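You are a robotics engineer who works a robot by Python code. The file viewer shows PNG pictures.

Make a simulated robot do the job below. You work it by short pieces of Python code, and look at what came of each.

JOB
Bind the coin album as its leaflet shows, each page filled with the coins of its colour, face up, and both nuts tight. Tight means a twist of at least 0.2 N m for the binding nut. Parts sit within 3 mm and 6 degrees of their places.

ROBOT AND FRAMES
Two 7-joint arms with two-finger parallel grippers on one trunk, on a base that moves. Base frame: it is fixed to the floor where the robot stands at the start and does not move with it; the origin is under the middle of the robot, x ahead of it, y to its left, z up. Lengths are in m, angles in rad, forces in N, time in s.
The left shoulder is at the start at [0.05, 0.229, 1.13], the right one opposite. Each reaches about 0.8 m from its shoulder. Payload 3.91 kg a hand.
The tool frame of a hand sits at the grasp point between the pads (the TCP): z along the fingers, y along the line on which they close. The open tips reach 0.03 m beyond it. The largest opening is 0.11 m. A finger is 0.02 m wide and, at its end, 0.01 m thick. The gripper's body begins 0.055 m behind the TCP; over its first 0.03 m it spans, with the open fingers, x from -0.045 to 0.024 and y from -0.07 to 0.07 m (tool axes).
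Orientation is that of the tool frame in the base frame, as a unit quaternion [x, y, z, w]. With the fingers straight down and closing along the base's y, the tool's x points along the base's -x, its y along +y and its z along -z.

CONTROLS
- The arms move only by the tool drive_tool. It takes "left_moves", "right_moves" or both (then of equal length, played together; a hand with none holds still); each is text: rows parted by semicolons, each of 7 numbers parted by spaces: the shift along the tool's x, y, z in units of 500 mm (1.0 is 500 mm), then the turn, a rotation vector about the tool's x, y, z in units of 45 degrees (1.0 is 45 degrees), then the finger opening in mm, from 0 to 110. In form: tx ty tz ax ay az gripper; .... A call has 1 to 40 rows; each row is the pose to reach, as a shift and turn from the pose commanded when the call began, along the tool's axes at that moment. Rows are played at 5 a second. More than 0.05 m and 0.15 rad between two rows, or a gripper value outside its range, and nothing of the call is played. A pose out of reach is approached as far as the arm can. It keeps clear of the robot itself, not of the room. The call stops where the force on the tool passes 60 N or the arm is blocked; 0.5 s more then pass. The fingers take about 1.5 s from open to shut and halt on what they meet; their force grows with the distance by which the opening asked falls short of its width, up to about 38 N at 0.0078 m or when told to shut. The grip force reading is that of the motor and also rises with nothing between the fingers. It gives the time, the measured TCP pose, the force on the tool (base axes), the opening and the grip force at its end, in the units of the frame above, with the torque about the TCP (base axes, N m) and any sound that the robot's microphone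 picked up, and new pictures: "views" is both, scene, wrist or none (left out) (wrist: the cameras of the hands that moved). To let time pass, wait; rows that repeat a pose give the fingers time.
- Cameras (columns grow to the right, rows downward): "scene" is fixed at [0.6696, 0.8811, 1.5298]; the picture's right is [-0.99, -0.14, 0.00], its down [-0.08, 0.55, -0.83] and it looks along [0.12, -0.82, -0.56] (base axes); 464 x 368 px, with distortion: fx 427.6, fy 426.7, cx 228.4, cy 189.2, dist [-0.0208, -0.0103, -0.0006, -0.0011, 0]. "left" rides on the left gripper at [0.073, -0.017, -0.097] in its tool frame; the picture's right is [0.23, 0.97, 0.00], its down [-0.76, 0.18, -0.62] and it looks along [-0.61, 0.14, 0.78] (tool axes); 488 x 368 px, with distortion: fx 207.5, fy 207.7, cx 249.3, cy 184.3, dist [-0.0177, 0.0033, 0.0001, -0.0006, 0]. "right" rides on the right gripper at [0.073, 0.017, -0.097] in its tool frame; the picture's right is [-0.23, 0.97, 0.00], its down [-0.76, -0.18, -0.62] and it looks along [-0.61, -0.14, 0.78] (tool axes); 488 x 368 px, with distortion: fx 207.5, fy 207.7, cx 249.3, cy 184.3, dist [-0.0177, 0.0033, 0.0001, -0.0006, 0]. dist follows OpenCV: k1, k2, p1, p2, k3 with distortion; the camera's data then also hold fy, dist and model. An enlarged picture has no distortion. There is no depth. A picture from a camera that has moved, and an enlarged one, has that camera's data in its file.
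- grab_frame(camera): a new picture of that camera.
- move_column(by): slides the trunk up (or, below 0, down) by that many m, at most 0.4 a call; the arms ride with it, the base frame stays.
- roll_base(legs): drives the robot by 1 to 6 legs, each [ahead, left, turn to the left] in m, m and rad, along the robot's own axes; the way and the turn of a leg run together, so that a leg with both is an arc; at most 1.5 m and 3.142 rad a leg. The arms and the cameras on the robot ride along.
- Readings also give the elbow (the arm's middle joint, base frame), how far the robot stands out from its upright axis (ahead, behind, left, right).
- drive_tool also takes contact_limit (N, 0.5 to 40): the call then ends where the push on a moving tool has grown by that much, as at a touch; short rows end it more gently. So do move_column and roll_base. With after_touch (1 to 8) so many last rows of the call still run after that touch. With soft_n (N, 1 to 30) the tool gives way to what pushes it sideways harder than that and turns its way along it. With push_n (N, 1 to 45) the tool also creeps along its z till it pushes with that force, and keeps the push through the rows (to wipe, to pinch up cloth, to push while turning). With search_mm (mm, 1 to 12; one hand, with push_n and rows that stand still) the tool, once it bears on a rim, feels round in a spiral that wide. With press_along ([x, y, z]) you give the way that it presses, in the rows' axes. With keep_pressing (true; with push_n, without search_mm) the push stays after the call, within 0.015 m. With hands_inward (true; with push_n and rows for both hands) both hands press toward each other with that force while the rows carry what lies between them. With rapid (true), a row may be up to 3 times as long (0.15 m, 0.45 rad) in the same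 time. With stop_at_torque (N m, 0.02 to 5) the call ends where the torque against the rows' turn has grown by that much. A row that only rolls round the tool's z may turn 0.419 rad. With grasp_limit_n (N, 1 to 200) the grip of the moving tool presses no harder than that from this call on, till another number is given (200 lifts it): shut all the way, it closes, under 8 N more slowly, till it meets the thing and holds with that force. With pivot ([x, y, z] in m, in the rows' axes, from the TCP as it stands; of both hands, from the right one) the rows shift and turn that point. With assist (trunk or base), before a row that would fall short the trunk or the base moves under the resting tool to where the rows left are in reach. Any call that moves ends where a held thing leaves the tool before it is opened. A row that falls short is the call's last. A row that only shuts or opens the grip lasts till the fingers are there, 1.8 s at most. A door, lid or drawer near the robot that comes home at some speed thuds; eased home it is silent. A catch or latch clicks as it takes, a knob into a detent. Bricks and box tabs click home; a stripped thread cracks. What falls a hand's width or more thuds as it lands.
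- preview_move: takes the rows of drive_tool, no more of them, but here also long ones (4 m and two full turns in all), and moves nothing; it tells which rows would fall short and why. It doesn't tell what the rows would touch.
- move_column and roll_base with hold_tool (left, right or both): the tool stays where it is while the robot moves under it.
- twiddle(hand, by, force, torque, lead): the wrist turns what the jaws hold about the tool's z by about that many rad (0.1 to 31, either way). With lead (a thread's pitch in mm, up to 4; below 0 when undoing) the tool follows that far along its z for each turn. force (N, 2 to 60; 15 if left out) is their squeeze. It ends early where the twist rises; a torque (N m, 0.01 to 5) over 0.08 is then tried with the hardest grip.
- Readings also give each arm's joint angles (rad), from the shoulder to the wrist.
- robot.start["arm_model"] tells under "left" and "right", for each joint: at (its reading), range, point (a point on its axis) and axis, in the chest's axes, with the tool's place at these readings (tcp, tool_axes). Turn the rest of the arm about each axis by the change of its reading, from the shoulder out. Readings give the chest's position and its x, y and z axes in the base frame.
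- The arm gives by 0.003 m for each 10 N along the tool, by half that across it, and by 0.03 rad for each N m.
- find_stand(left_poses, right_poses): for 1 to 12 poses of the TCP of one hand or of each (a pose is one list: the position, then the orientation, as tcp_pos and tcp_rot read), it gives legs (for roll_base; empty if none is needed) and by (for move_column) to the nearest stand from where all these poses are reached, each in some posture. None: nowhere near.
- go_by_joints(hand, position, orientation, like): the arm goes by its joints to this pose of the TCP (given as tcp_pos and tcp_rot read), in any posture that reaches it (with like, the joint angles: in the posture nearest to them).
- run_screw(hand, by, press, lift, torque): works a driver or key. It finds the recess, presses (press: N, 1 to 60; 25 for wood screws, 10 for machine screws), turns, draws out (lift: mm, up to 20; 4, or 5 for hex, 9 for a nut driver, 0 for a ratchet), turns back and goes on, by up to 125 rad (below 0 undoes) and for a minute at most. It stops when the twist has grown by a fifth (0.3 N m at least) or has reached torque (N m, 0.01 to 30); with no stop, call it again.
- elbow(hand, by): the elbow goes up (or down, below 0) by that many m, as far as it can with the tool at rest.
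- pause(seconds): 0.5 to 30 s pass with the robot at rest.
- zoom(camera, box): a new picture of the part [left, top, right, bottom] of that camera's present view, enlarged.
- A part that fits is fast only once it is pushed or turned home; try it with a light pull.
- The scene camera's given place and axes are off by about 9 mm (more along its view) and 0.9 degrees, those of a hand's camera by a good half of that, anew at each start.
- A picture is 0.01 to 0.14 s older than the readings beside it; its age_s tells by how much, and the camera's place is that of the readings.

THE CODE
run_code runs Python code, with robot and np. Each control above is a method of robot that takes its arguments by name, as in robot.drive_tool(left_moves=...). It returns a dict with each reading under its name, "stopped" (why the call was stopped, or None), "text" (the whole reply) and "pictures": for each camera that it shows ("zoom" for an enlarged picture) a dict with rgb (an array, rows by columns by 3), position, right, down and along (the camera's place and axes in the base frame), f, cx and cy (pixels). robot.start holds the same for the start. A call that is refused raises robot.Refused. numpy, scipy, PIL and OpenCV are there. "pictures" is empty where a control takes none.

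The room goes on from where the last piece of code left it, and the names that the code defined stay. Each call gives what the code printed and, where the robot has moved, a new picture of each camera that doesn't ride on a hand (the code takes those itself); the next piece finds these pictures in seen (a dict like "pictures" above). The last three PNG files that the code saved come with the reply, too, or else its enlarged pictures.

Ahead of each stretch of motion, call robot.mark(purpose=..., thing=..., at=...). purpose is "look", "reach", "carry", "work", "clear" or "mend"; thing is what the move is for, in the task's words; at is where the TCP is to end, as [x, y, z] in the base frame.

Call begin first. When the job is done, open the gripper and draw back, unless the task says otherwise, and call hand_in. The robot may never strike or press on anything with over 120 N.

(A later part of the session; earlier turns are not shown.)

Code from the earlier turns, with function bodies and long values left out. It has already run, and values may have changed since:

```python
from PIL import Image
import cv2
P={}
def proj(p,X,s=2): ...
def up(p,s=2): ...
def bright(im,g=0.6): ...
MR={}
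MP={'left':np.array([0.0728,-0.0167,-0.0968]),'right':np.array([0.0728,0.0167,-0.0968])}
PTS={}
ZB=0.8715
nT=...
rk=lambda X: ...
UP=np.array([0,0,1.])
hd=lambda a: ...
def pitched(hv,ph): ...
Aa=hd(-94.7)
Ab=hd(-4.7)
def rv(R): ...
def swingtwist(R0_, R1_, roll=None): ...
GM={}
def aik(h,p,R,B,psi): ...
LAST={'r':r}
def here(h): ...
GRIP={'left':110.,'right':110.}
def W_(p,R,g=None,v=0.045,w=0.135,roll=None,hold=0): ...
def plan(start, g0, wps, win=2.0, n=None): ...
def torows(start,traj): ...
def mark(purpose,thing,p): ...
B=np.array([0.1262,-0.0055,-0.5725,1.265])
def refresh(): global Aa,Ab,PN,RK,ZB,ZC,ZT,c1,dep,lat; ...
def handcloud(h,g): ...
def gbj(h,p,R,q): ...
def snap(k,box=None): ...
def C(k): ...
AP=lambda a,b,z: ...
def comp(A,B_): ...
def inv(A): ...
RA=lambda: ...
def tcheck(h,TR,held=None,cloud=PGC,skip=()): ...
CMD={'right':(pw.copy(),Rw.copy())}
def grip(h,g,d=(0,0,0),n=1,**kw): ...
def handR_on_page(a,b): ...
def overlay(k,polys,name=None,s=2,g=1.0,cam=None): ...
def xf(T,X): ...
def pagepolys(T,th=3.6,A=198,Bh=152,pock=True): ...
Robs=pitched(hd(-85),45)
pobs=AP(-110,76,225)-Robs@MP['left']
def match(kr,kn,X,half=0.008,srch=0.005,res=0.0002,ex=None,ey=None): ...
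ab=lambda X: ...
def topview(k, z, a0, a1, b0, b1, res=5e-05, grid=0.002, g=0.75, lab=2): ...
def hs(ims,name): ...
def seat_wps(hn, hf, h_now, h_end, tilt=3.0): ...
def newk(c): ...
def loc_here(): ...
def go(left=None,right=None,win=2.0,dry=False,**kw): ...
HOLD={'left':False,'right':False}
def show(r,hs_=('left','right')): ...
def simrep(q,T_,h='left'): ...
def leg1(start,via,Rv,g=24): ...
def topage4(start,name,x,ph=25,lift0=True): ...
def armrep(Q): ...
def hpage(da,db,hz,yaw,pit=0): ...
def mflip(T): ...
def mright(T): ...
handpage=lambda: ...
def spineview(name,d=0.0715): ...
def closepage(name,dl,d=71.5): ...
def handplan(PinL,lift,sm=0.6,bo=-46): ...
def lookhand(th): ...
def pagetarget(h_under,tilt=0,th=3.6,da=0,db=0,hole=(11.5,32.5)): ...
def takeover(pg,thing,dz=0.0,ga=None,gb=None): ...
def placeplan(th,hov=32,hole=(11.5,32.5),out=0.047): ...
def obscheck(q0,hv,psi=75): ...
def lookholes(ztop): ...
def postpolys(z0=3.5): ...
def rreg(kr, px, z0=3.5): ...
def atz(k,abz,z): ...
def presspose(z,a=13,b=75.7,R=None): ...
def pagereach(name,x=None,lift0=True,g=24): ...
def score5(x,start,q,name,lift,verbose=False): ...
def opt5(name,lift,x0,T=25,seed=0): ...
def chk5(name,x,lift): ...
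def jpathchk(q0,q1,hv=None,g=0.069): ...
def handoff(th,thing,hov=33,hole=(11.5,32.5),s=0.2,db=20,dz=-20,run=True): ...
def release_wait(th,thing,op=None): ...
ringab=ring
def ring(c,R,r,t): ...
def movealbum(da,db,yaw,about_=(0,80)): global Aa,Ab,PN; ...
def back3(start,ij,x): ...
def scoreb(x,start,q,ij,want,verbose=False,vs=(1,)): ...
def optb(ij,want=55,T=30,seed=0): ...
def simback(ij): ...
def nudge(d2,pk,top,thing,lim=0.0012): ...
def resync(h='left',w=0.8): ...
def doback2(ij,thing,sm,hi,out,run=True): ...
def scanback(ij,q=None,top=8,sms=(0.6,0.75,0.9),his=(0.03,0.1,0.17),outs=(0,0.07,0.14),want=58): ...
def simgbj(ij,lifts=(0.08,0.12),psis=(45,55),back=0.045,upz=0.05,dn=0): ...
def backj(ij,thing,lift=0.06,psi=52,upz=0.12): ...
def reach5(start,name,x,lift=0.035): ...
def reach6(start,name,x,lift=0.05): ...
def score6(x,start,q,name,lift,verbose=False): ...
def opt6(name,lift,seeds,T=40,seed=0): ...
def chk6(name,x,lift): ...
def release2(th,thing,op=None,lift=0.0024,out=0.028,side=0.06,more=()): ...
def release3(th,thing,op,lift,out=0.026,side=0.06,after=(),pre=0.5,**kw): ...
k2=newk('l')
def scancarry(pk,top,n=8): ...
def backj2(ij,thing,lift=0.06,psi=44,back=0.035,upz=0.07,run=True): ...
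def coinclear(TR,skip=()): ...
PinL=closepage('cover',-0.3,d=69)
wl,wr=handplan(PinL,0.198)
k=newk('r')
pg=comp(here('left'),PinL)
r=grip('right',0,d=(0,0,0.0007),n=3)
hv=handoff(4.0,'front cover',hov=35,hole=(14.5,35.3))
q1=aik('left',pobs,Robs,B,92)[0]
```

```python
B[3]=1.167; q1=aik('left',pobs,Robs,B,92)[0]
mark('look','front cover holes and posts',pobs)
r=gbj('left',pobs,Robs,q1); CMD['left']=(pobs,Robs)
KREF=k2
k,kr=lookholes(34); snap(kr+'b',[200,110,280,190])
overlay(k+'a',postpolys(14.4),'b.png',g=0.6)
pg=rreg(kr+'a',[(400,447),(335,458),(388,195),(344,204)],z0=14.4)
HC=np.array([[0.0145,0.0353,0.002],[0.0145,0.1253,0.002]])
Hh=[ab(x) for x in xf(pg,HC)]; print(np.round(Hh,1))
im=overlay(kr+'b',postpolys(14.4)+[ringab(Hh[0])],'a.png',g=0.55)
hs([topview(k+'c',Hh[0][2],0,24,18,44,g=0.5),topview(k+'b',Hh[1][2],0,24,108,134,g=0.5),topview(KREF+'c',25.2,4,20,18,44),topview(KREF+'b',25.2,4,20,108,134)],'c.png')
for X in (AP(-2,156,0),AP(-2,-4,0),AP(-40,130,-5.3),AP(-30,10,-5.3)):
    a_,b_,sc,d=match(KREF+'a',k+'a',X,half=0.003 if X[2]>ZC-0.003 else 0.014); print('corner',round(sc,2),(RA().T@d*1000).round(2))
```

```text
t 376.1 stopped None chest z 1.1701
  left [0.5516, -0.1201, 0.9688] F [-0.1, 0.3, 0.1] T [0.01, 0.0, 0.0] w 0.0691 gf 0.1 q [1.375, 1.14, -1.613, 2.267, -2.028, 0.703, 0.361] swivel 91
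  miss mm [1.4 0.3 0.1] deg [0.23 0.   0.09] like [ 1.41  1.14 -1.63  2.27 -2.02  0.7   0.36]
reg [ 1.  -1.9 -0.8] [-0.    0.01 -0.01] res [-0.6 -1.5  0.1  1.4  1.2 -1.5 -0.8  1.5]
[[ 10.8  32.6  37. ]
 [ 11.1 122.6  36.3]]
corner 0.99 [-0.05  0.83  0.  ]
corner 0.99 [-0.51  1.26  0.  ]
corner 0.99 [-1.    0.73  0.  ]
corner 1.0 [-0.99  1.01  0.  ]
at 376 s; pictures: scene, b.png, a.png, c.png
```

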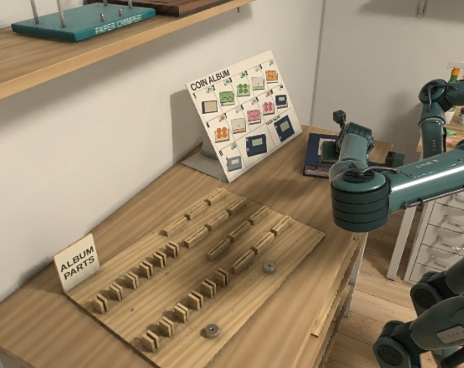

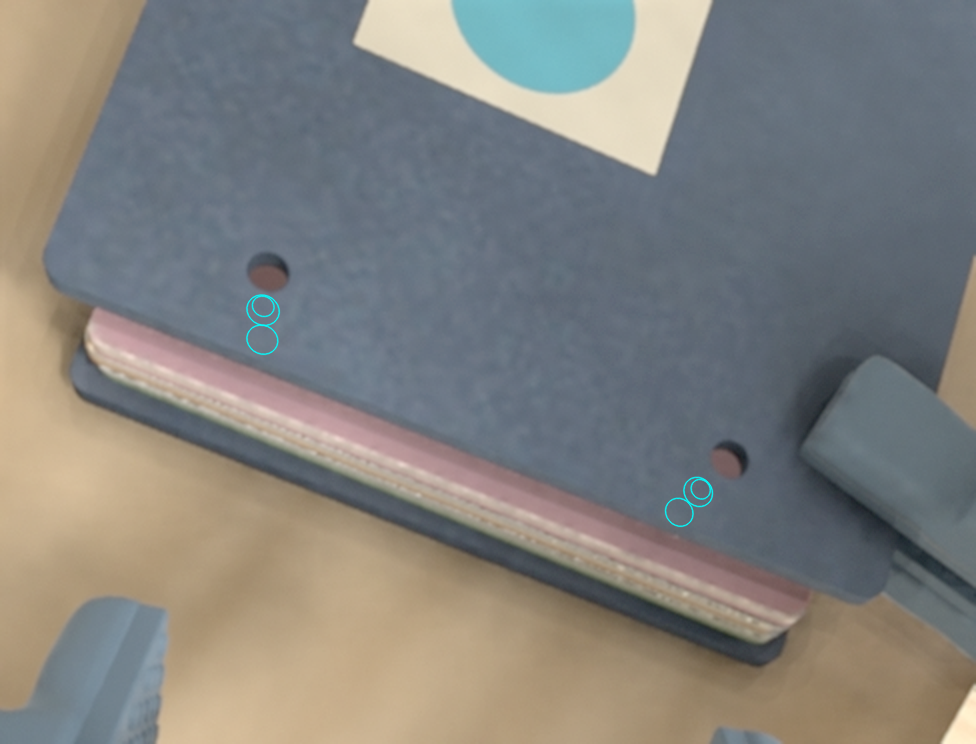

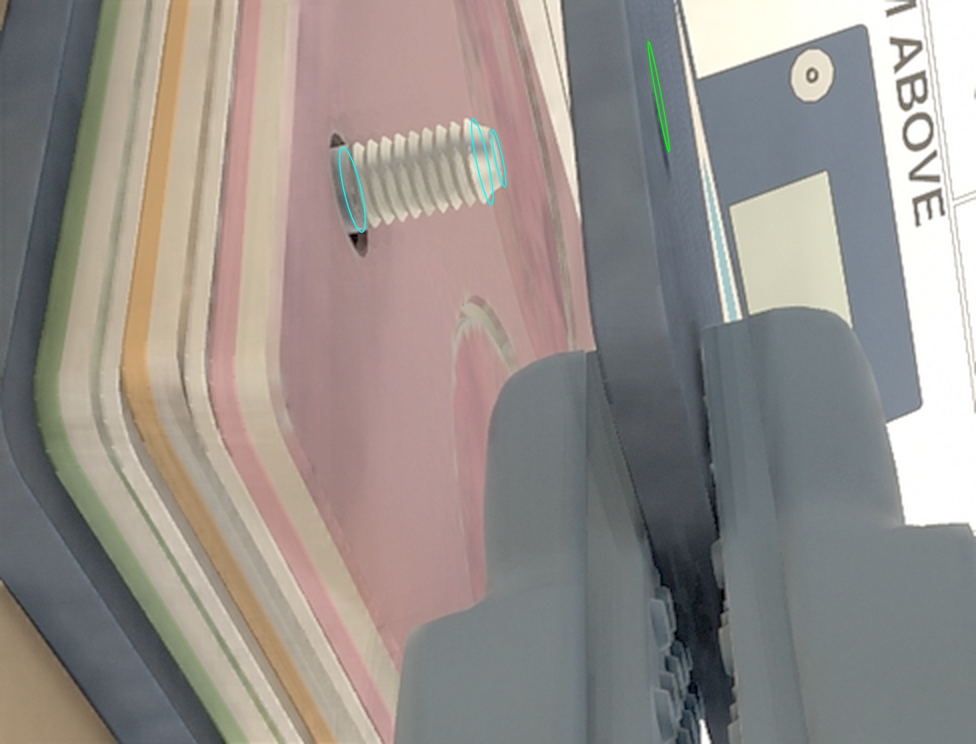

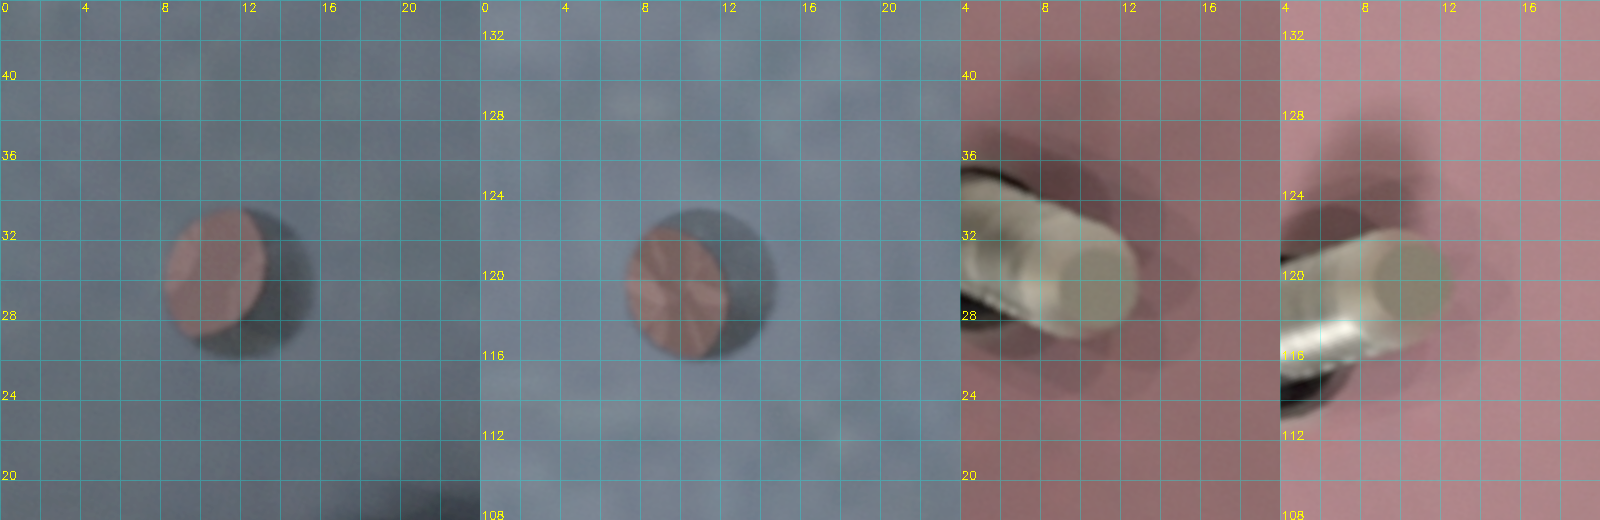

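```python
snap(kr+'c',[255,108,287,136]); a=np.array(up(P[kr+'c'])).astype(float)
b=np.clip((cv2.GaussianBlur(a,(0,0),1.5)-15)*4,0,255).astype('uint8'); q=C(kr+'c')
for c,col in (((13.0,29.45,37.0),(255,0,0)),(Hh[0],(0,255,0))):
    uv=proj(q,ringab(c)[0],2); i,j=uv[:,1].argmin(),uv[:,1].argmax()
    for t in (i,j): cv2.circle(b,tuple(np.round(uv[t]+[25,0]).astype(int)),4,col,-1)
Image.fromarray(b).save('a.png')
```

```text
at 376 s; pictures: a.png
```

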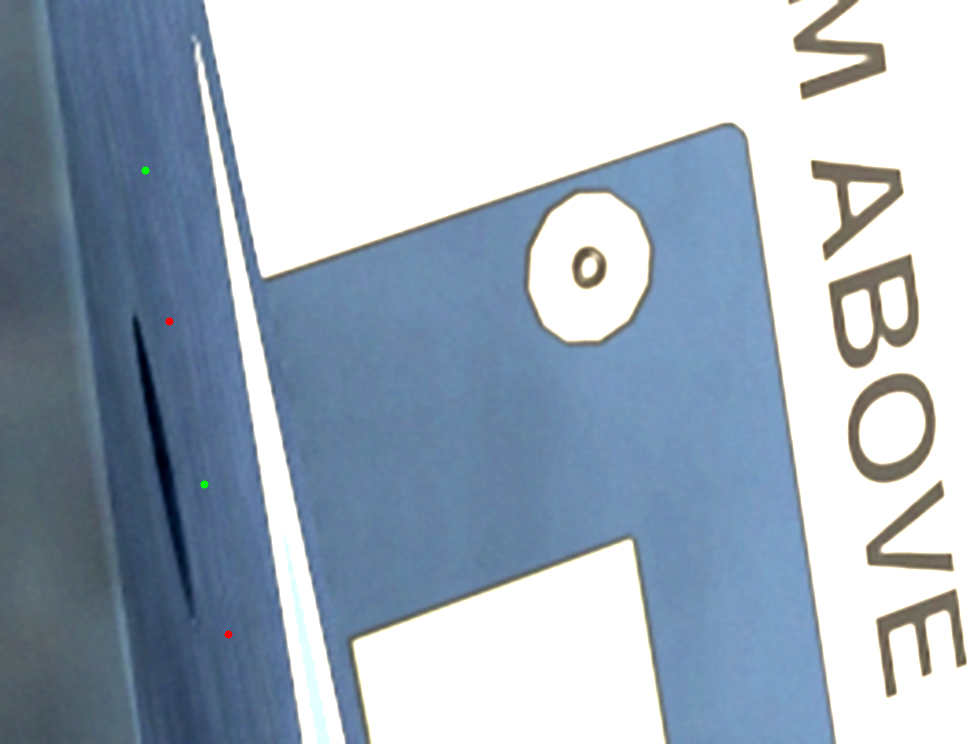

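```python
wr,T2=seat_wps((12.7,29.5),(12.0,119.9),32.8,22.4,tilt=2.7)
wr[0]['hold']=1.5; wr[1]['v']=0.003
mark('carry','front cover',T2[0]); r=go(right=wr,win=1,contact_limit=3)
k,kr=lookholes(16); snap(kr+'b',[212,110,292,190]); bright(up(P[kr+'b']),0.55).save('a.png'); bright(up(P[k+'a']),0.6).save('b.png'); bright(up(P[kr+'a']),0.6).save('c.png')
```

```text
corr [-0.85  0.97] -0.44
t 377.7 stopped None chest z 1.1702
  right [0.4619, -0.2221, 0.8923] F [-0.2, -0.4, 2.5] T [0.02, 0.01, 0.01] w 0.003 gf 37.7 q [1.19, 0.22, -2.244, 1.986, -0.553, -1.789, -2.663] swivel 95
  right rows 6, miss mm [-0.2 -0.3  0.8] deg [-0.11  0.28 -0.36]
at 378 s; pictures: scene, a.png, b.png, c.png
```

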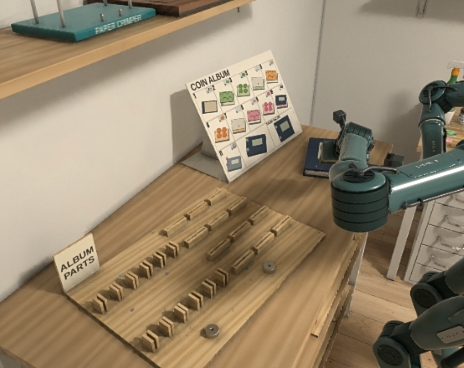

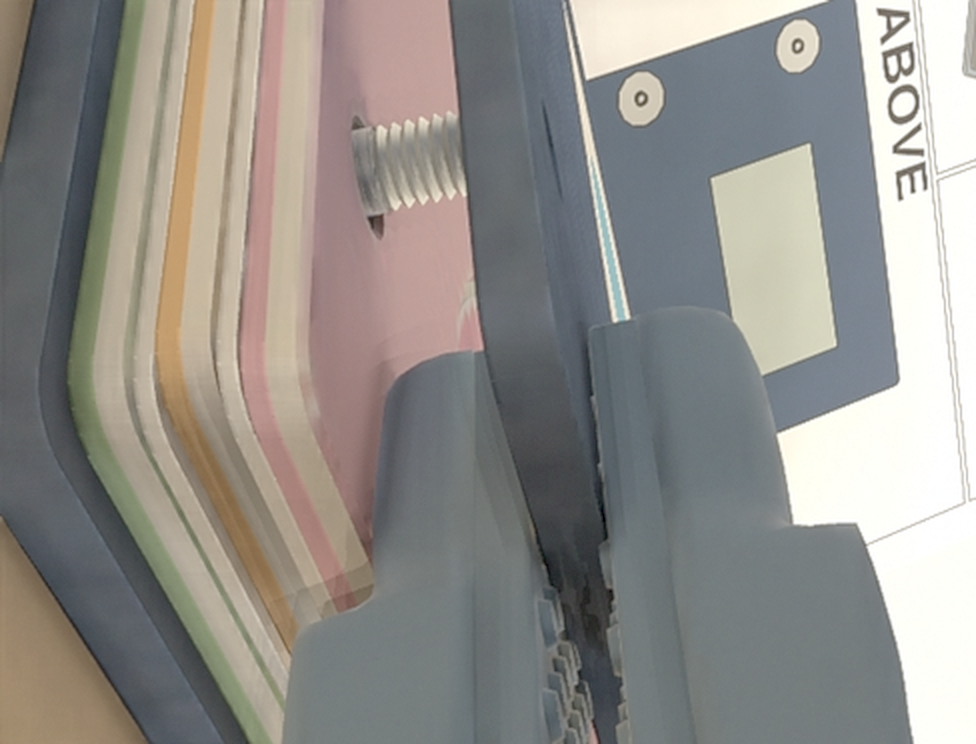

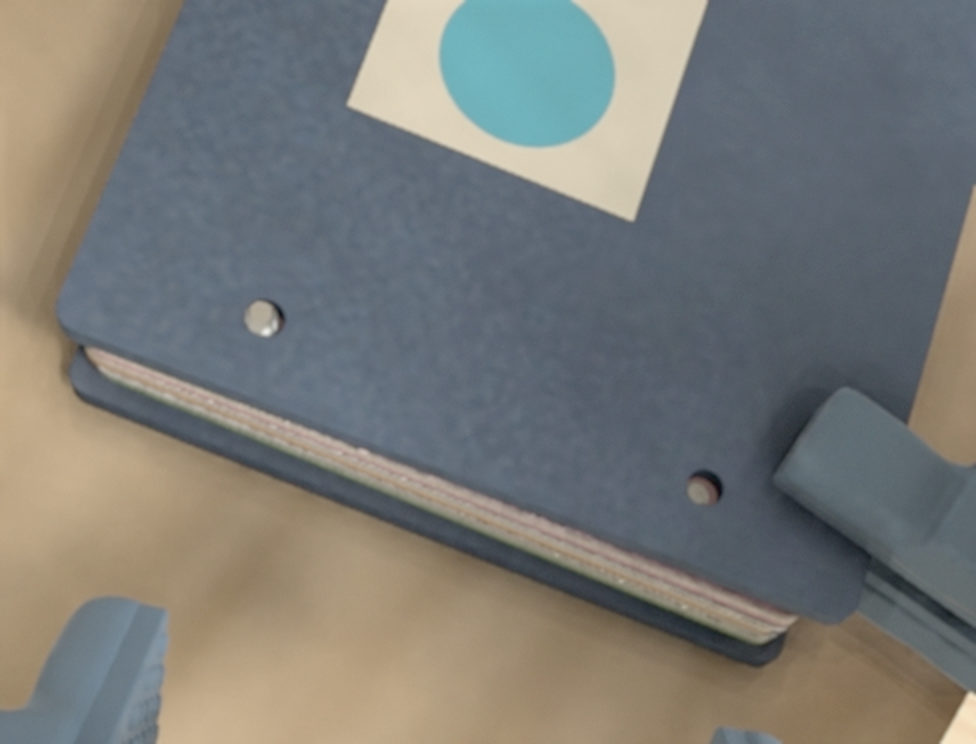

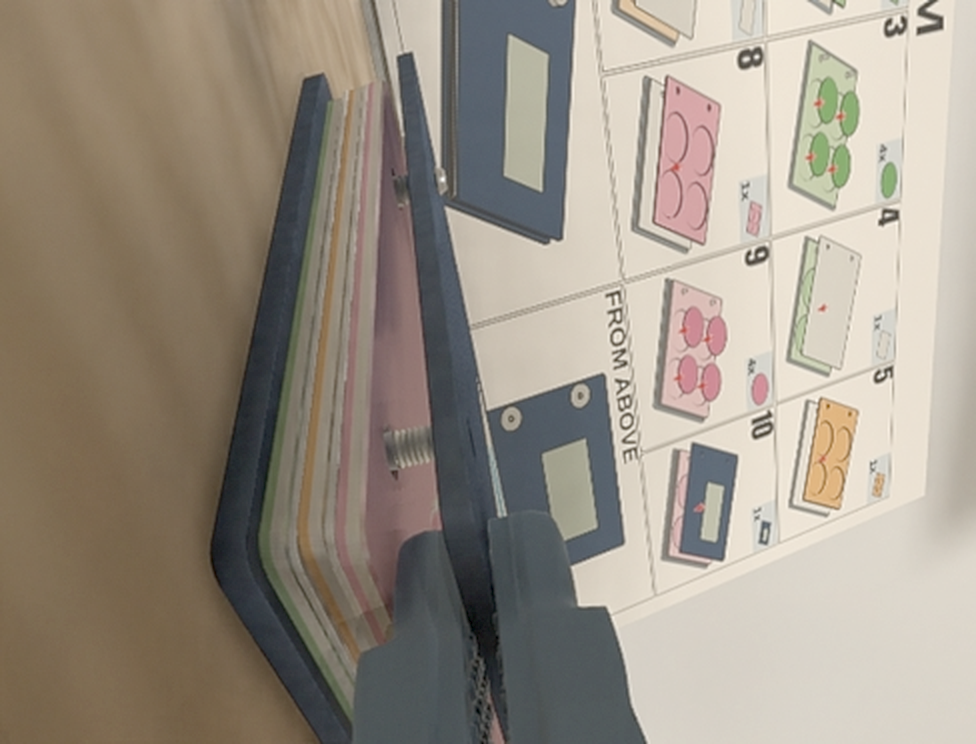

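```python
p0,R0_=CMD['right']; op=7.5; p1=p0+UP*0.0027
mark('clear','front cover',p1-Ab*0.028)
r=robot.drive_tool(right_moves=torows((p0,R0_),[(p0+UP*0.0015,R0_,op),(p1,R0_,op),(p1,R0_,op)])); show(r,['right']); CMD['right']=(p1,R0_); HOLD['right']=False; GRIP['right']=op
k,kr=lookholes(16); snap(kr+'b',[212,110,292,190]); bright(up(P[kr+'b']),0.55).save('a.png'); bright(up(P[k+'a']),0.6).save('b.png'); bright(up(P[kr+'a']),0.6).save('c.png')
```

```text
t 378.4 stopped None chest z 1.1701
  right [0.4636, -0.2219, 0.8951] F [-0.2, 0.1, 0.9] T [-0.02, -0.04, -0.02] w 0.0082 gf 0.1 q [1.196, 0.222, -2.241, 1.993, -0.55, -1.791, -2.667] swivel 95
at 378 s; pictures: scene, a.png, b.png, c.png
```

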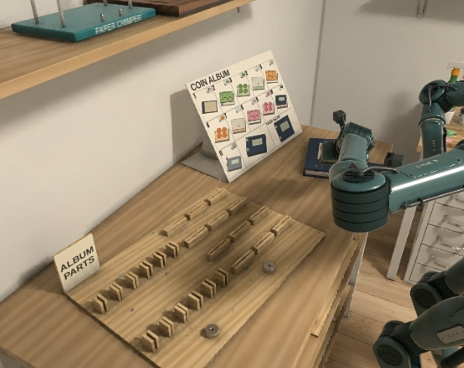

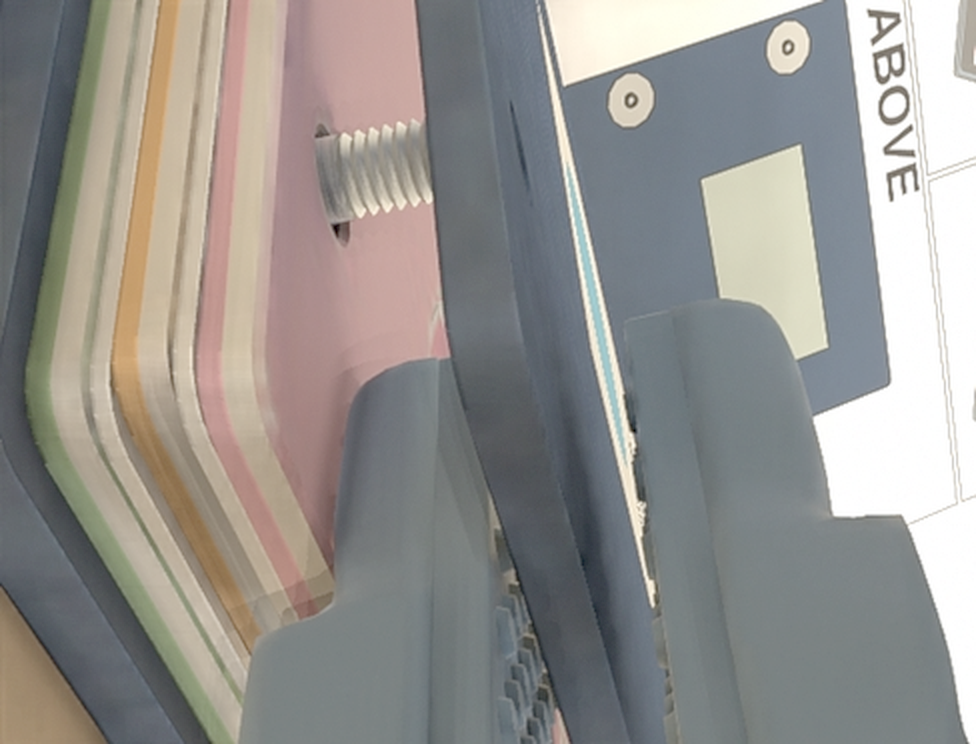

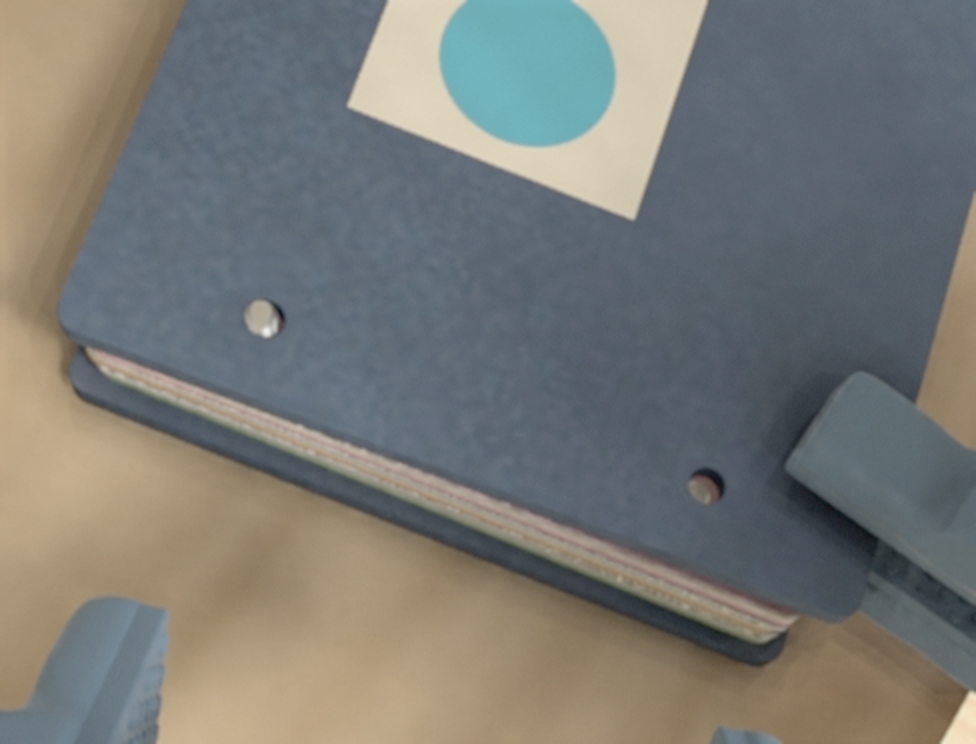

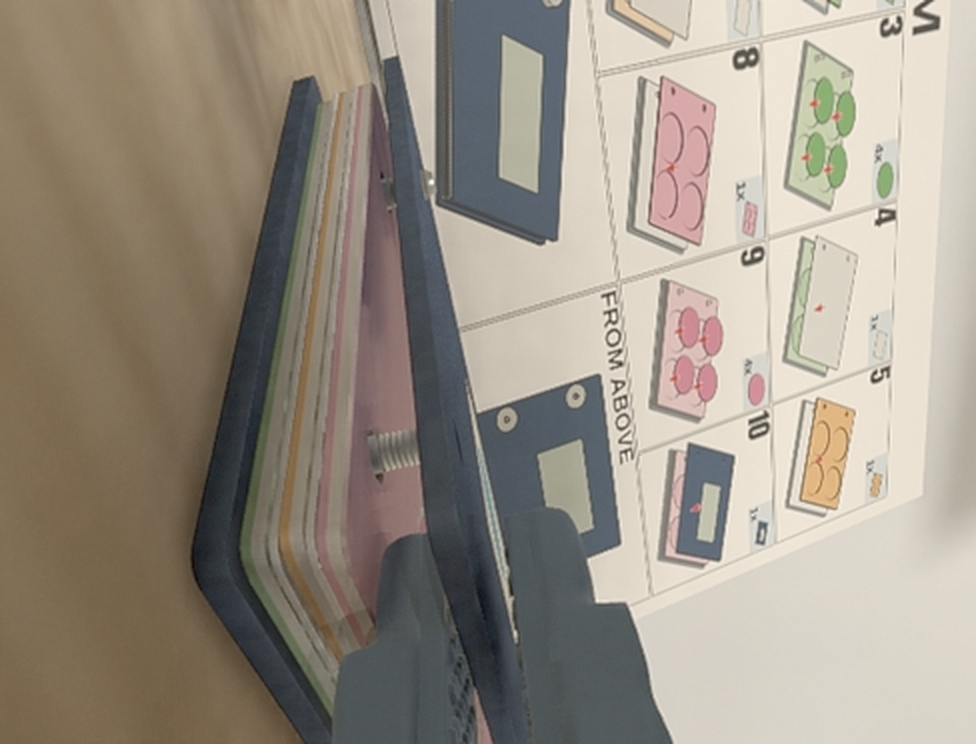

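```python
p1,R0_=CMD['right']; p2=p1-Ab*0.025+Aa*0.0022
r=go(right=[W_(p2,R0_,7.5,v=0.006)],win=1)
k,kr=lookholes(16); snap(kr+'b',[190,80,290,180]); bright(up(P[kr+'b']),0.55).save('a.png'); bright(up(P[k+'a']),0.6).save('b.png'); bright(up(P[kr+'a']),0.6).save('c.png')
```

```text
t 380.0 stopped None chest z 1.1699
  right [0.4375, -0.2225, 0.8935] F [0.3, 0.2, -0.5] T [0.02, -0.02, 0.04] w 0.0083 gf 0.0 q [1.15, 0.269, -2.246, 2.061, -0.623, -1.831, -2.71] swivel 91
  right rows 6, miss mm [ 0.5  0.  -0. ] deg [-0.16  0.19 -0.15]
at 380 s; pictures: scene, a.png, b.png, c.png
```

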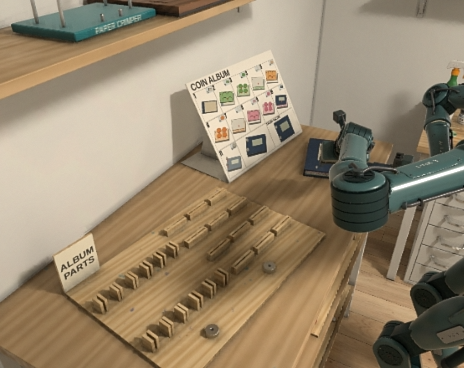

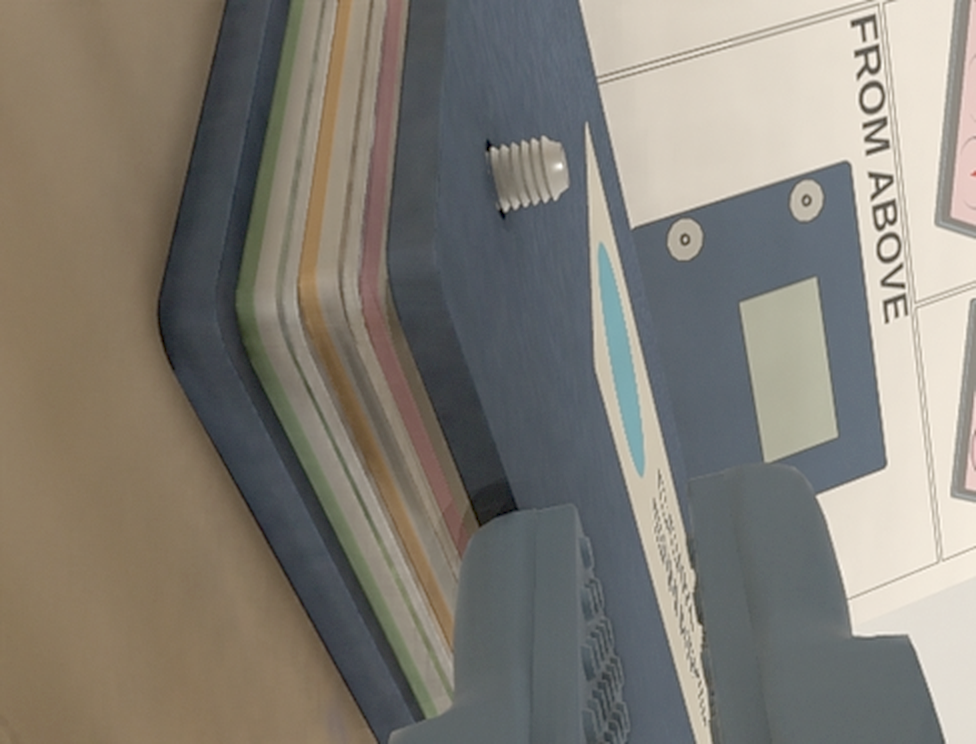

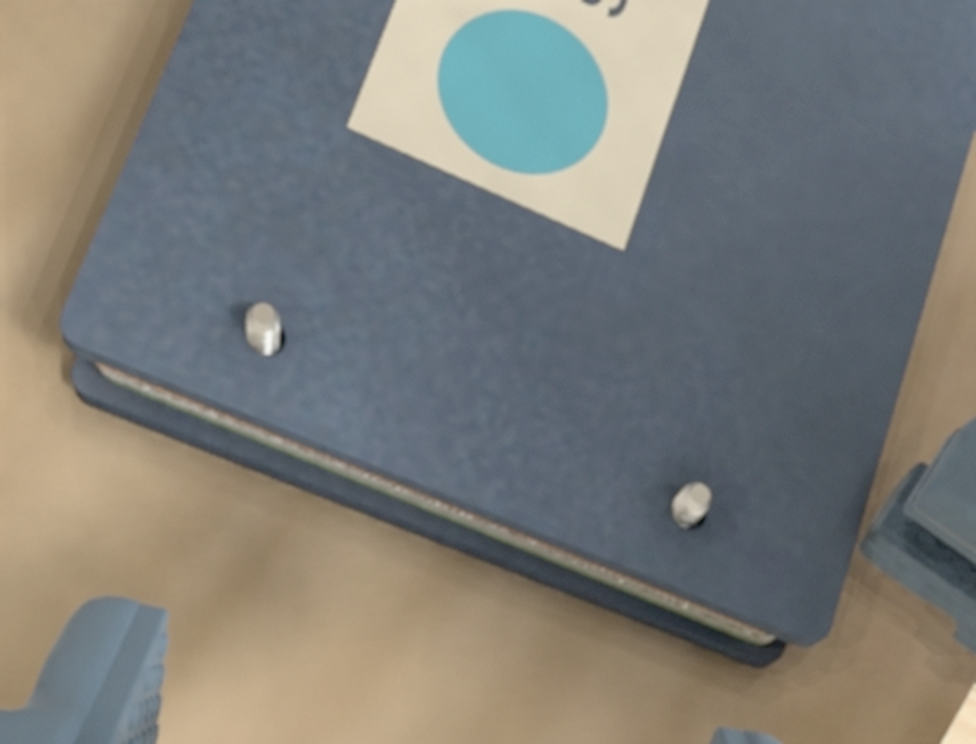

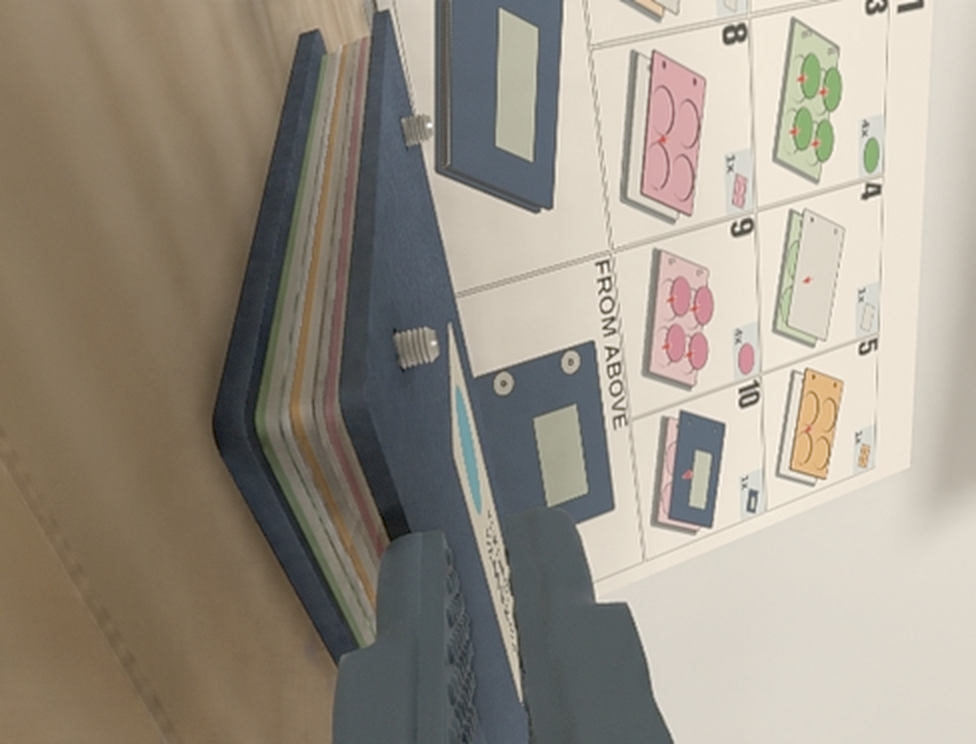

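```python
B[3]=1.17
down=lambda h: pitched(hd(h),90)
print(down(0).round(2), 'album b heading',np.degrees(np.arctan2(Ab[1],Ab[0])))
print(rk(PTS['nut1']).round(1),rk(PTS['nut2']).round(1))
for nm,pp in (('nut1',PTS['nut1']+UP*0.02),('nut2',PTS['nut2']+UP*0.02),('near',AP(11.5,30.5,57)),('far',AP(11.5,120.9,57))):
    for psi in (70,90,110):
        q=aik('left',pp,down(-90),B,psi)[0]; print(nm,psi,None if q is None else q.round(2))
print(LAST['r']['left_joint angles'],LAST['r']['right_joint angles'])
def holdpose(a,b,h,ph,z=18.4):
    R=pitched(hd(h),ph); return AP(a,b,z)-R@np.array([-0.0085,0,0.0295]),R
for a_,b_,h,ph in ((120,20,0,40),(120,20,25,40),(130,20,45,35),(130,20,45,40),(140,30,65,35)):
    p,R=holdpose(a_,b_,h,ph); X=np.array([ab(x) for x in p+handcloud('right',0.0)@R.T]); body=X[np.linalg.norm(X-[a_,b_,18.4],axis=1)>50]
    cam=dict(P[kr+'a']); Rm=R@MR['right']; pc=p+R@MP['right']; uv=[]
    for t in ('post_near_top','post_far_top'):
        v=Rm.T@(PTS[t]-pc); uv.append((249+207.5*v[:2]/v[2]*[1,1]-[0,65]).round().tolist())
    hi=X[X[:,2]>70]; print((a_,b_,h,ph),'body low %.0f'%body[:,2].min(),'radial %.0f'%np.linalg.norm(hi[:,:2]-[11.5,30.5],axis=1).min(),'uv',uv)
    for psi in (70,90,110):
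        print('    ',psi,[None if q is None else q.round(2).tolist() for q in aik('right',p,R,B,psi)][1])
```

```text
[[ 1.  0.  0.]
 [ 0. -1.  0.]
 [ 0.  0. -1.]] album b heading -4.126814463056865
[ 41.7 186.8  11.8] [ 33.1 391.   11.7]
nut1 70 [ 0.01  1.18  0.07  1.76 -1.94  1.71 -0.85]
nut1 90 [ 0.11  1.44 -0.26  1.76 -1.72  1.45 -0.78]
nut1 110 [ 2.58  1.42 -2.95  1.76 -1.51  1.18 -0.76]
nut2 70 [ 0.28  1.27 -0.05  1.   -1.95  1.61 -1.53]
nut2 90 [ 0.51  1.42 -0.59  1.   -1.64  1.44 -1.49]
nut2 110 [ 1.85  1.46 -2.22  1.   -1.33  1.28 -1.51]
near 70 [ 1.21  0.32 -1.31  1.67 -1.91  1.74  0.28]
near 90 [ 1.47  0.34 -1.64  1.67 -1.67  1.48  0.33]
near 110 [ 1.73  0.28 -1.96  1.67 -1.44  1.22  0.33]
far 70 [ 1.24  0.33 -1.26  1.38 -1.92  1.7  -0.01]
far 90 [ 1.47  0.36 -1.61  1.38 -1.65  1.48  0.03]
far 110 [ 1.7   0.31 -1.96  1.38 -1.38  1.26  0.02]
[1.377, 1.14, -1.614, 2.267, -2.025, 0.703, 0.358] [1.15, 0.269, -2.246, 2.061, -0.623, -1.831, -2.71]
(120, 20, 0, 40) body low 45 radial 73 uv [[114.0, 166.0], [119.0, 67.0]]
     70 [0.82, 0.79, -1.22, 2.12, 0.43, -0.98, -2.33]
     90 [1.25, 0.82, -1.71, 2.12, 0.38, -0.85, -1.97]
     110 [1.64, 0.71, -2.16, 2.12, 0.26, -0.76, -1.56]
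(120, 20, 25, 40) body low 45 radial 108 uv [[132.0, 111.0], [175.0, 18.0]]
     70 [0.78, 0.84, -1.07, 1.97, 1.09, -0.76, 3.1]
     90 [1.21, 0.91, -1.61, 1.97, 1.1, -0.5, -2.96]
     110 [1.63, 0.82, -2.13, 1.97, 0.87, -0.25, -2.51]
(130, 20, 45, 35) body low 37 radial 145 uv [[158.0, 76.0], [226.0, 6.0]]
     70 [0.79, 0.82, -1.01, 1.72, 1.74, -0.84, 2.28]
     90 [1.18, 0.9, -1.54, 1.72, 2.07, -0.59, 2.14]
     110 [1.57, 0.83, -2.07, 1.72, 2.65, -0.4, 1.74]
(130, 20, 45, 40) body low 45 radial 133 uv [[152.0, 69.0], [222.0, -11.0]]
     70 [0.85, 0.8, -1.04, 1.74, 1.64, -0.9, 2.39]
     90 [1.22, 0.87, -1.56, 1.74, 1.93, -0.64, 2.31]
     110 [1.61, 0.81, -2.08, 1.74, 2.41, -0.41, 2.01]
(140, 30, 65, 35) body low 37 radial 159 uv [[183.0, 48.0], [271.0, -6.0]]
     70 [0.96, 0.67, -1.09, 1.37, 2.02, -1.19, 1.82]
     90 [1.24, 0.73, -1.55, 1.37, 2.36, -1.0, 1.67]
     110 [1.52, 0.69, -2.0, 1.37, 2.76, -0.88, 1.44]
at 380 s; pictures: none, as the robot has not moved
```

```python
def holdinfo(a_,b_,h,ph):
    p,R=holdpose(a_,b_,h,ph); X=np.array([ab(x) for x in p+handcloud('right',0.0)@R.T]); body=X[np.linalg.norm(X-[a_,b_,18.4],axis=1)>50]
    Rm=R@MR['right']; pc=p+R@MP['right']; uv=[]
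    for t in ('post_near_top','post_far_top'):
        v=Rm.T@(PTS[t]-pc); uv.append((249+207.5*v[:2]/v[2]-[0,65]).round().tolist())
    hi=X[X[:,2]>70]; print((a_,b_,h,ph),'body low %.0f'%body[:,2].min(),'radial %.0f'%np.linalg.norm(hi[:,:2]-[11.5,30.5],axis=1).min(),'uv',uv)
    return p,R
def rhold(a_,b_,h,ph,above=8):
    p,R=holdinfo(a_,b_,h,ph); p0,R0_=CMD['right']; f,_,_=swingtwist(R0_,R)
    a=p0+UP*0.03-nT*0.012; e=p+UP*(above/1000+0.03)-R[:,2]*0.01
    return [W_(a,f(0.03),v=0.025),W_((a+e)/2+UP*0.035-nT*0.005,f(0.5),4),W_(e,f(0.98),0),W_(p+UP*above/1000,R,0,v=0.018)]
for c in ((165,25,5,40),(165,25,15,40),(165,25,15,35)):
    wr=rhold(*c); T_=plan(CMD['right'],8,wr); print(len(T_)); simrep(LAST['r']['right_joint angles'],T_,'right'); tcheck('right',T_)
    print('   over album',[min([round(ab(x)[2]) for x in p+handcloud('right',g/1000)@R.T if -8<ab(x)[0]<210 and -10<ab(x)[1]<165] or [999]) for p,R,g in T_])
def nutpose(N,h,hgt): return N*[1,1,0]+UP*(ZB+0.030+hgt/1000),down(h)
for h in (-70,-50):
    for hi,out in ((0.02,0),(0.02,0.05),(0.07,0.03),(0.07,-0.04)):
        p,R=nutpose(PTS['nut1'],h,45); p0,R0_=CMD['left']; f,_,_=swingtwist(R0_,R)
        wl=[W_((p0+p)/2+UP*(hi+0.02)+nT*out,f(0.55),55),W_(p+UP*0.02,f(0.98),40),W_(p,R,40,v=0.02)]; T_=plan(CMD['left'],69,wl); print(h,hi,out,len(T_)); simrep(LAST['r']['left_joint angles'],T_)
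```

```text
(165, 25, 5, 40) body low 45 radial 109 uv [[67.0, 163.0], [84.0, 67.0]]
17
    swivel 99 marg 0.13(j4) q2max 0.95 q6min 0.58 [ 1.45  0.91 -1.88  2.04  0.54 -0.58 -2.11]
    swivel 98 marg 0.13(j4) q2max 0.96 q6min 0.59 [ 1.43  0.91 -1.86  2.04  0.55 -0.59 -2.12]
right hand (0.023, 'table', 0) wrist (0.083, 'table', 0)
   over album [999, 999, 999, 999, 999, 87, 88, 88, 81, 77, 73, 69, 65, 57, 43, 31, 26]
(165, 25, 15, 40) body low 45 radial 123 uv [[76.0, 133.0], [106.0, 40.0]]
17
    swivel 109 marg 0.13(j4) q2max 0.96 q6min 0.32 [ 1.66  0.88 -2.13  1.97  0.7  -0.32 -2.27]
    swivel 109 marg 0.13(j4) q2max 0.97 q6min 0.32 [ 1.64  0.89 -2.11  1.97  0.72 -0.32 -2.29]
right hand (0.023, 'table', 0) wrist (0.083, 'table', 0)
   over album [999, 999, 999, 999, 999, 87, 87, 81, 80, 76, 73, 69, 65, 57, 43, 31, 26]
(165, 25, 15, 35) body low 37 radial 129 uv [[81.0, 135.0], [117.0, 51.0]]
17
    swivel 108 marg 0.13(j4) q2max 0.98 q6min 0.27 [ 1.58  0.92 -2.09  1.98  0.41 -0.27 -2.05]
    swivel 107 marg 0.13(j4) q2max 1.00 q6min 0.27 [ 1.57  0.93 -2.07  1.98  0.44 -0.27 -2.09]
right hand (0.023, 'table', 0) wrist (0.083, 'table', 0)
   over album [999, 999, 999, 999, 999, 92, 87, 88, 80, 76, 72, 68, 65, 57, 43, 31, 26]
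-70 0.02 0 12
    swivel 94 marg 0.25(j4) q2max 1.57 q6min 0.72 [ 1.52  1.56 -1.64  1.79 -1.6   1.46 -0.42]
    swivel 94 marg 0.25(j4) q2max 1.57 q6min 0.72 [ 1.5   1.56 -1.62  1.79 -1.6   1.46 -0.42]
-70 0.02 0.05 12
    swivel 94 marg 0.26(j4) q2max 1.56 q6min 0.72 [ 1.54  1.56 -1.66  1.79 -1.6   1.46 -0.42]
    swivel 94 marg 0.26(j4) q2max 1.56 q6min 0.72 [ 1.52  1.56 -1.64  1.79 -1.6   1.46 -0.42]
-70 0.07 0.03 12
    swivel 94 marg 0.25(j4) q2max 1.56 q6min 0.73 [ 1.54  1.56 -1.66  1.79 -1.6   1.46 -0.42]
    swivel 94 marg 0.25(j4) q2max 1.56 q6min 0.73 [ 1.52  1.56 -1.64  1.79 -1.6   1.46 -0.42]
-70 0.07 -0.04 12
    swivel 94 marg 0.20(j4) q2max 1.59 q6min 0.73 [ 1.52  1.56 -1.63  1.79 -1.6   1.46 -0.42]
    swivel 94 marg 0.20(j4) q2max 1.59 q6min 0.73 [ 1.5   1.56 -1.62  1.79 -1.6   1.46 -0.42]
-50 0.02 0 12
    swivel 94 marg 0.25(j4) q2max 1.57 q6min 0.72 [ 1.52  1.56 -1.63  1.79 -1.6   1.46 -0.07]
    swivel 94 marg 0.25(j4) q2max 1.57 q6min 0.72 [ 1.5   1.56 -1.61  1.79 -1.6   1.46 -0.07]
-50 0.02 0.05 12
    swivel 94 marg 0.26(j4) q2max 1.56 q6min 0.72 [ 1.54  1.56 -1.65  1.79 -1.6   1.46 -0.07]
    swivel 94 marg 0.26(j4) q2max 1.56 q6min 0.72 [ 1.52  1.56 -1.63  1.79 -1.6   1.46 -0.07]
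-50 0.07 0.03 12
    swivel 94 marg 0.25(j4) q2max 1.56 q6min 0.73 [ 1.54  1.56 -1.65  1.79 -1.6   1.46 -0.07]
    swivel 94 marg 0.25(j4) q2max 1.56 q6min 0.73 [ 1.52  1.56 -1.63  1.79 -1.6   1.46 -0.07]
-50 0.07 -0.04 12
    swivel 94 marg 0.20(j4) q2max 1.59 q6min 0.73 [ 1.51  1.56 -1.63  1.79 -1.6   1.46 -0.07]
    swivel 94 marg 0.20(j4) q2max 1.59 q6min 0.73 [ 1.49  1.56 -1.61  1.79 -1.6   1.46 -0.07]
at 380 s; pictures: none, as the robot has not moved
```

```python
print([l for l in robot.preview_move(left_moves='0 0 0 0 0 0 69')['text'].split('\n')][:3])
print(GM['left'].keys())
def tonut(start,N,h,hgt=45,hi=0.04,out=0.0,lift=0.0,g=40):
    p,R=nutpose(N,h,hgt); p0,R0_=start; f,_,_=swingtwist(R0_,R); a=p0+UP*lift
    return ([W_(a,R0_,None,v=0.025)] if lift else [])+[W_((a+p)/2+UP*hi+nT*out,f(0.55),(g+GRIP['left'])/2,w=0.145),W_(p+UP*0.015,f(0.98),g,w=0.145),W_(p,R,g,v=0.02)]
def topost(start,t,h,hgt,hi=0.03,out=0.0):
    p0,R0_=start; p=PTS[t]+UP*(0.032+hgt/1000); R=down(h); f,_,_=swingtwist(R0_,R); a=p0+UP*0.05
    return [W_(p0+UP*0.015,R0_,v=0.012),W_(a,f(0.03)),W_((a+p)/2+UP*hi+nT*out,f(0.55)),W_(p+UP*0.02,f(0.99)),W_(p,R,v=0.015)]
for h in (-30,0,25):
    wl=tonut(CMD['left'],PTS['nut1'],h); T_=plan(CMD['left'],69,wl); print('h',h,len(T_)); qs=simrep(LAST['r']['left_joint angles'],T_); tcheck('left',T_)
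    g=nutpose(PTS['nut1'],h,2); T2_=plan((wl[-1]['p'],wl[-1]['R']),40,[W_(*g)]+topost(g,'post_far_top',60,15)); print('  carry',len(T2_)); simrep(qs[1],T2_)
```

```text
['every row is in reach']
dict_keys(['ax', 'pt', 'at', 'q4', 'D', 'Rt', 'rg'])
h -30 12
    swivel 94 marg 0.25(j4) q2max 1.56 q6min 0.72 [ 1.51  1.56 -1.62  1.79 -1.6   1.46  0.28]
    swivel 94 marg 0.25(j4) q2max 1.56 q6min 0.72 [ 1.49  1.56 -1.61  1.79 -1.6   1.46  0.28]
left hand (0.047, 'board', 11) wrist (0.162, 'table', 0)
  carry 18
    swivel 89 marg 0.35(j7) q2max 1.55 q6min 1.37 [ 1.49  0.36 -1.59  1.39 -1.64  1.51  2.65]
    swivel 88 marg 0.35(j7) q2max 1.55 q6min 1.37 [ 1.48  0.36 -1.58  1.39 -1.64  1.52  2.65]
h 0 15
    swivel 94 marg 0.25(j4) q2max 1.56 q6min 0.71 [ 1.5   1.56 -1.61  1.79 -1.6   1.46  0.8 ]
    swivel 94 marg 0.25(j4) q2max 1.56 q6min 0.72 [ 1.48  1.56 -1.59  1.79 -1.6   1.46  0.8 ]
left hand (0.047, 'board', 14) wrist (0.161, 'table', 0)
  carry 17
    swivel 88 marg 0.35(j7) q2max 1.55 q6min 1.37 [ 1.48  0.36 -1.58  1.39 -1.64  1.52  2.65]
    swivel 88 marg 0.35(j7) q2max 1.55 q6min 1.37 [ 1.48  0.36 -1.57  1.39 -1.65  1.52  2.65]
h 25 17
    swivel 94 marg 0.25(j4) q2max 1.57 q6min 0.71 [ 1.49  1.56 -1.61  1.79 -1.6   1.46  1.24]
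    swivel 94 marg 0.25(j4) q2max 1.57 q6min 0.72 [ 1.47  1.56 -1.58  1.79 -1.6   1.46  1.24]
left hand (0.047, 'board', 16) wrist (0.161, 'table', 0)
  carry 17
    swivel 88 marg 0.35(j7) q2max 1.55 q6min 1.37 [ 1.48  0.36 -1.58  1.39 -1.65  1.52  2.65]
    swivel 88 marg 0.35(j7) q2max 1.55 q6min 1.37 [ 1.48  0.36 -1.57  1.39 -1.65  1.52  2.65]
at 380 s; pictures: scene
```

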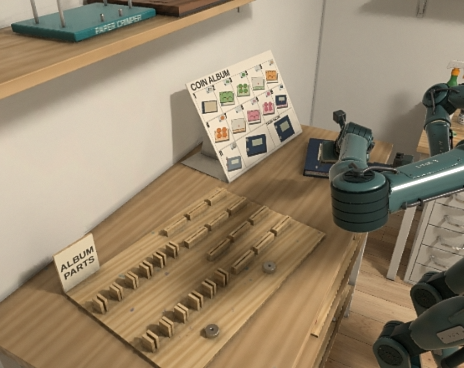

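```python
wl=tonut(CMD['left'],PTS['nut1'],0,hgt=30); wr=rhold(165,25,10,40)
TR=go(left=wl,right=wr,dry=True); tcheck('left',TR['left']); tcheck('right',TR['right'])
print('hand-hand',min(round(float(np.min(np.linalg.norm((b[0]+handcloud('right',0.008)@b[1].T)[:,None]-(a[0]+handcloud('left',a[2]/1000)@a[1].T)[None],axis=2)))*1000) for a,b in zip(TR['left'],TR['right'])))
mark('reach','binding nut',nutpose(PTS['nut1'],0,2)[0]); r=go(left=wl,right=wr)
k=newk('l'); snap(k+'a',[200,100,320,220]); overlay(k+'a',[(ring(PTS['nut1'],np.eye(3),r_,np.linspace(0,6.3,40)),(255,0,0)) for r_ in (0.003,0.0125)],'a.png',g=0.8)
kr=newk('r'); snap(kr); bright(up(P[kr]),0.7).save('b.png'); up(P[k+'a']).save('c.png')
```

```text
(165, 25, 10, 40) body low 45 radial 116 uv [[71.0, 148.0], [95.0, 53.0]]
17 rows; every row is in reach
left hand (0.032, 'board', 16) wrist (0.15, 'board', 16)
right hand (0.023, 'table', 0) wrist (0.083, 'table', 0)
hand-hand 99
t 383.8 stopped None chest z 1.1699
  left [0.7015, 0.2071, 0.9287] F [0.0, -0.5, 0.6] T [0.0, 0.02, -0.01] w 0.0399 gf 0.1 q [1.349, 1.55, -1.511, 1.775, -1.607, 1.415, 0.801] swivel 95
  right [0.4763, -0.3721, 0.9156] F [-0.3, -0.3, 0.6] T [0.01, -0.01, -0.04] w 0.0001 gf 29.7 q [1.511, 0.909, -1.95, 2.007, 0.648, -0.482, -2.232] swivel 102
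  left rows 17, miss mm [ 2.2  1.4 -0.9] deg [ 0.06  0.07 -0.  ]
  right rows 17, miss mm [-0.3 -1.   1.3] deg [-0.15  0.28 -0.24]
at 384 s; pictures: scene, a.png, b.png, c.png
```

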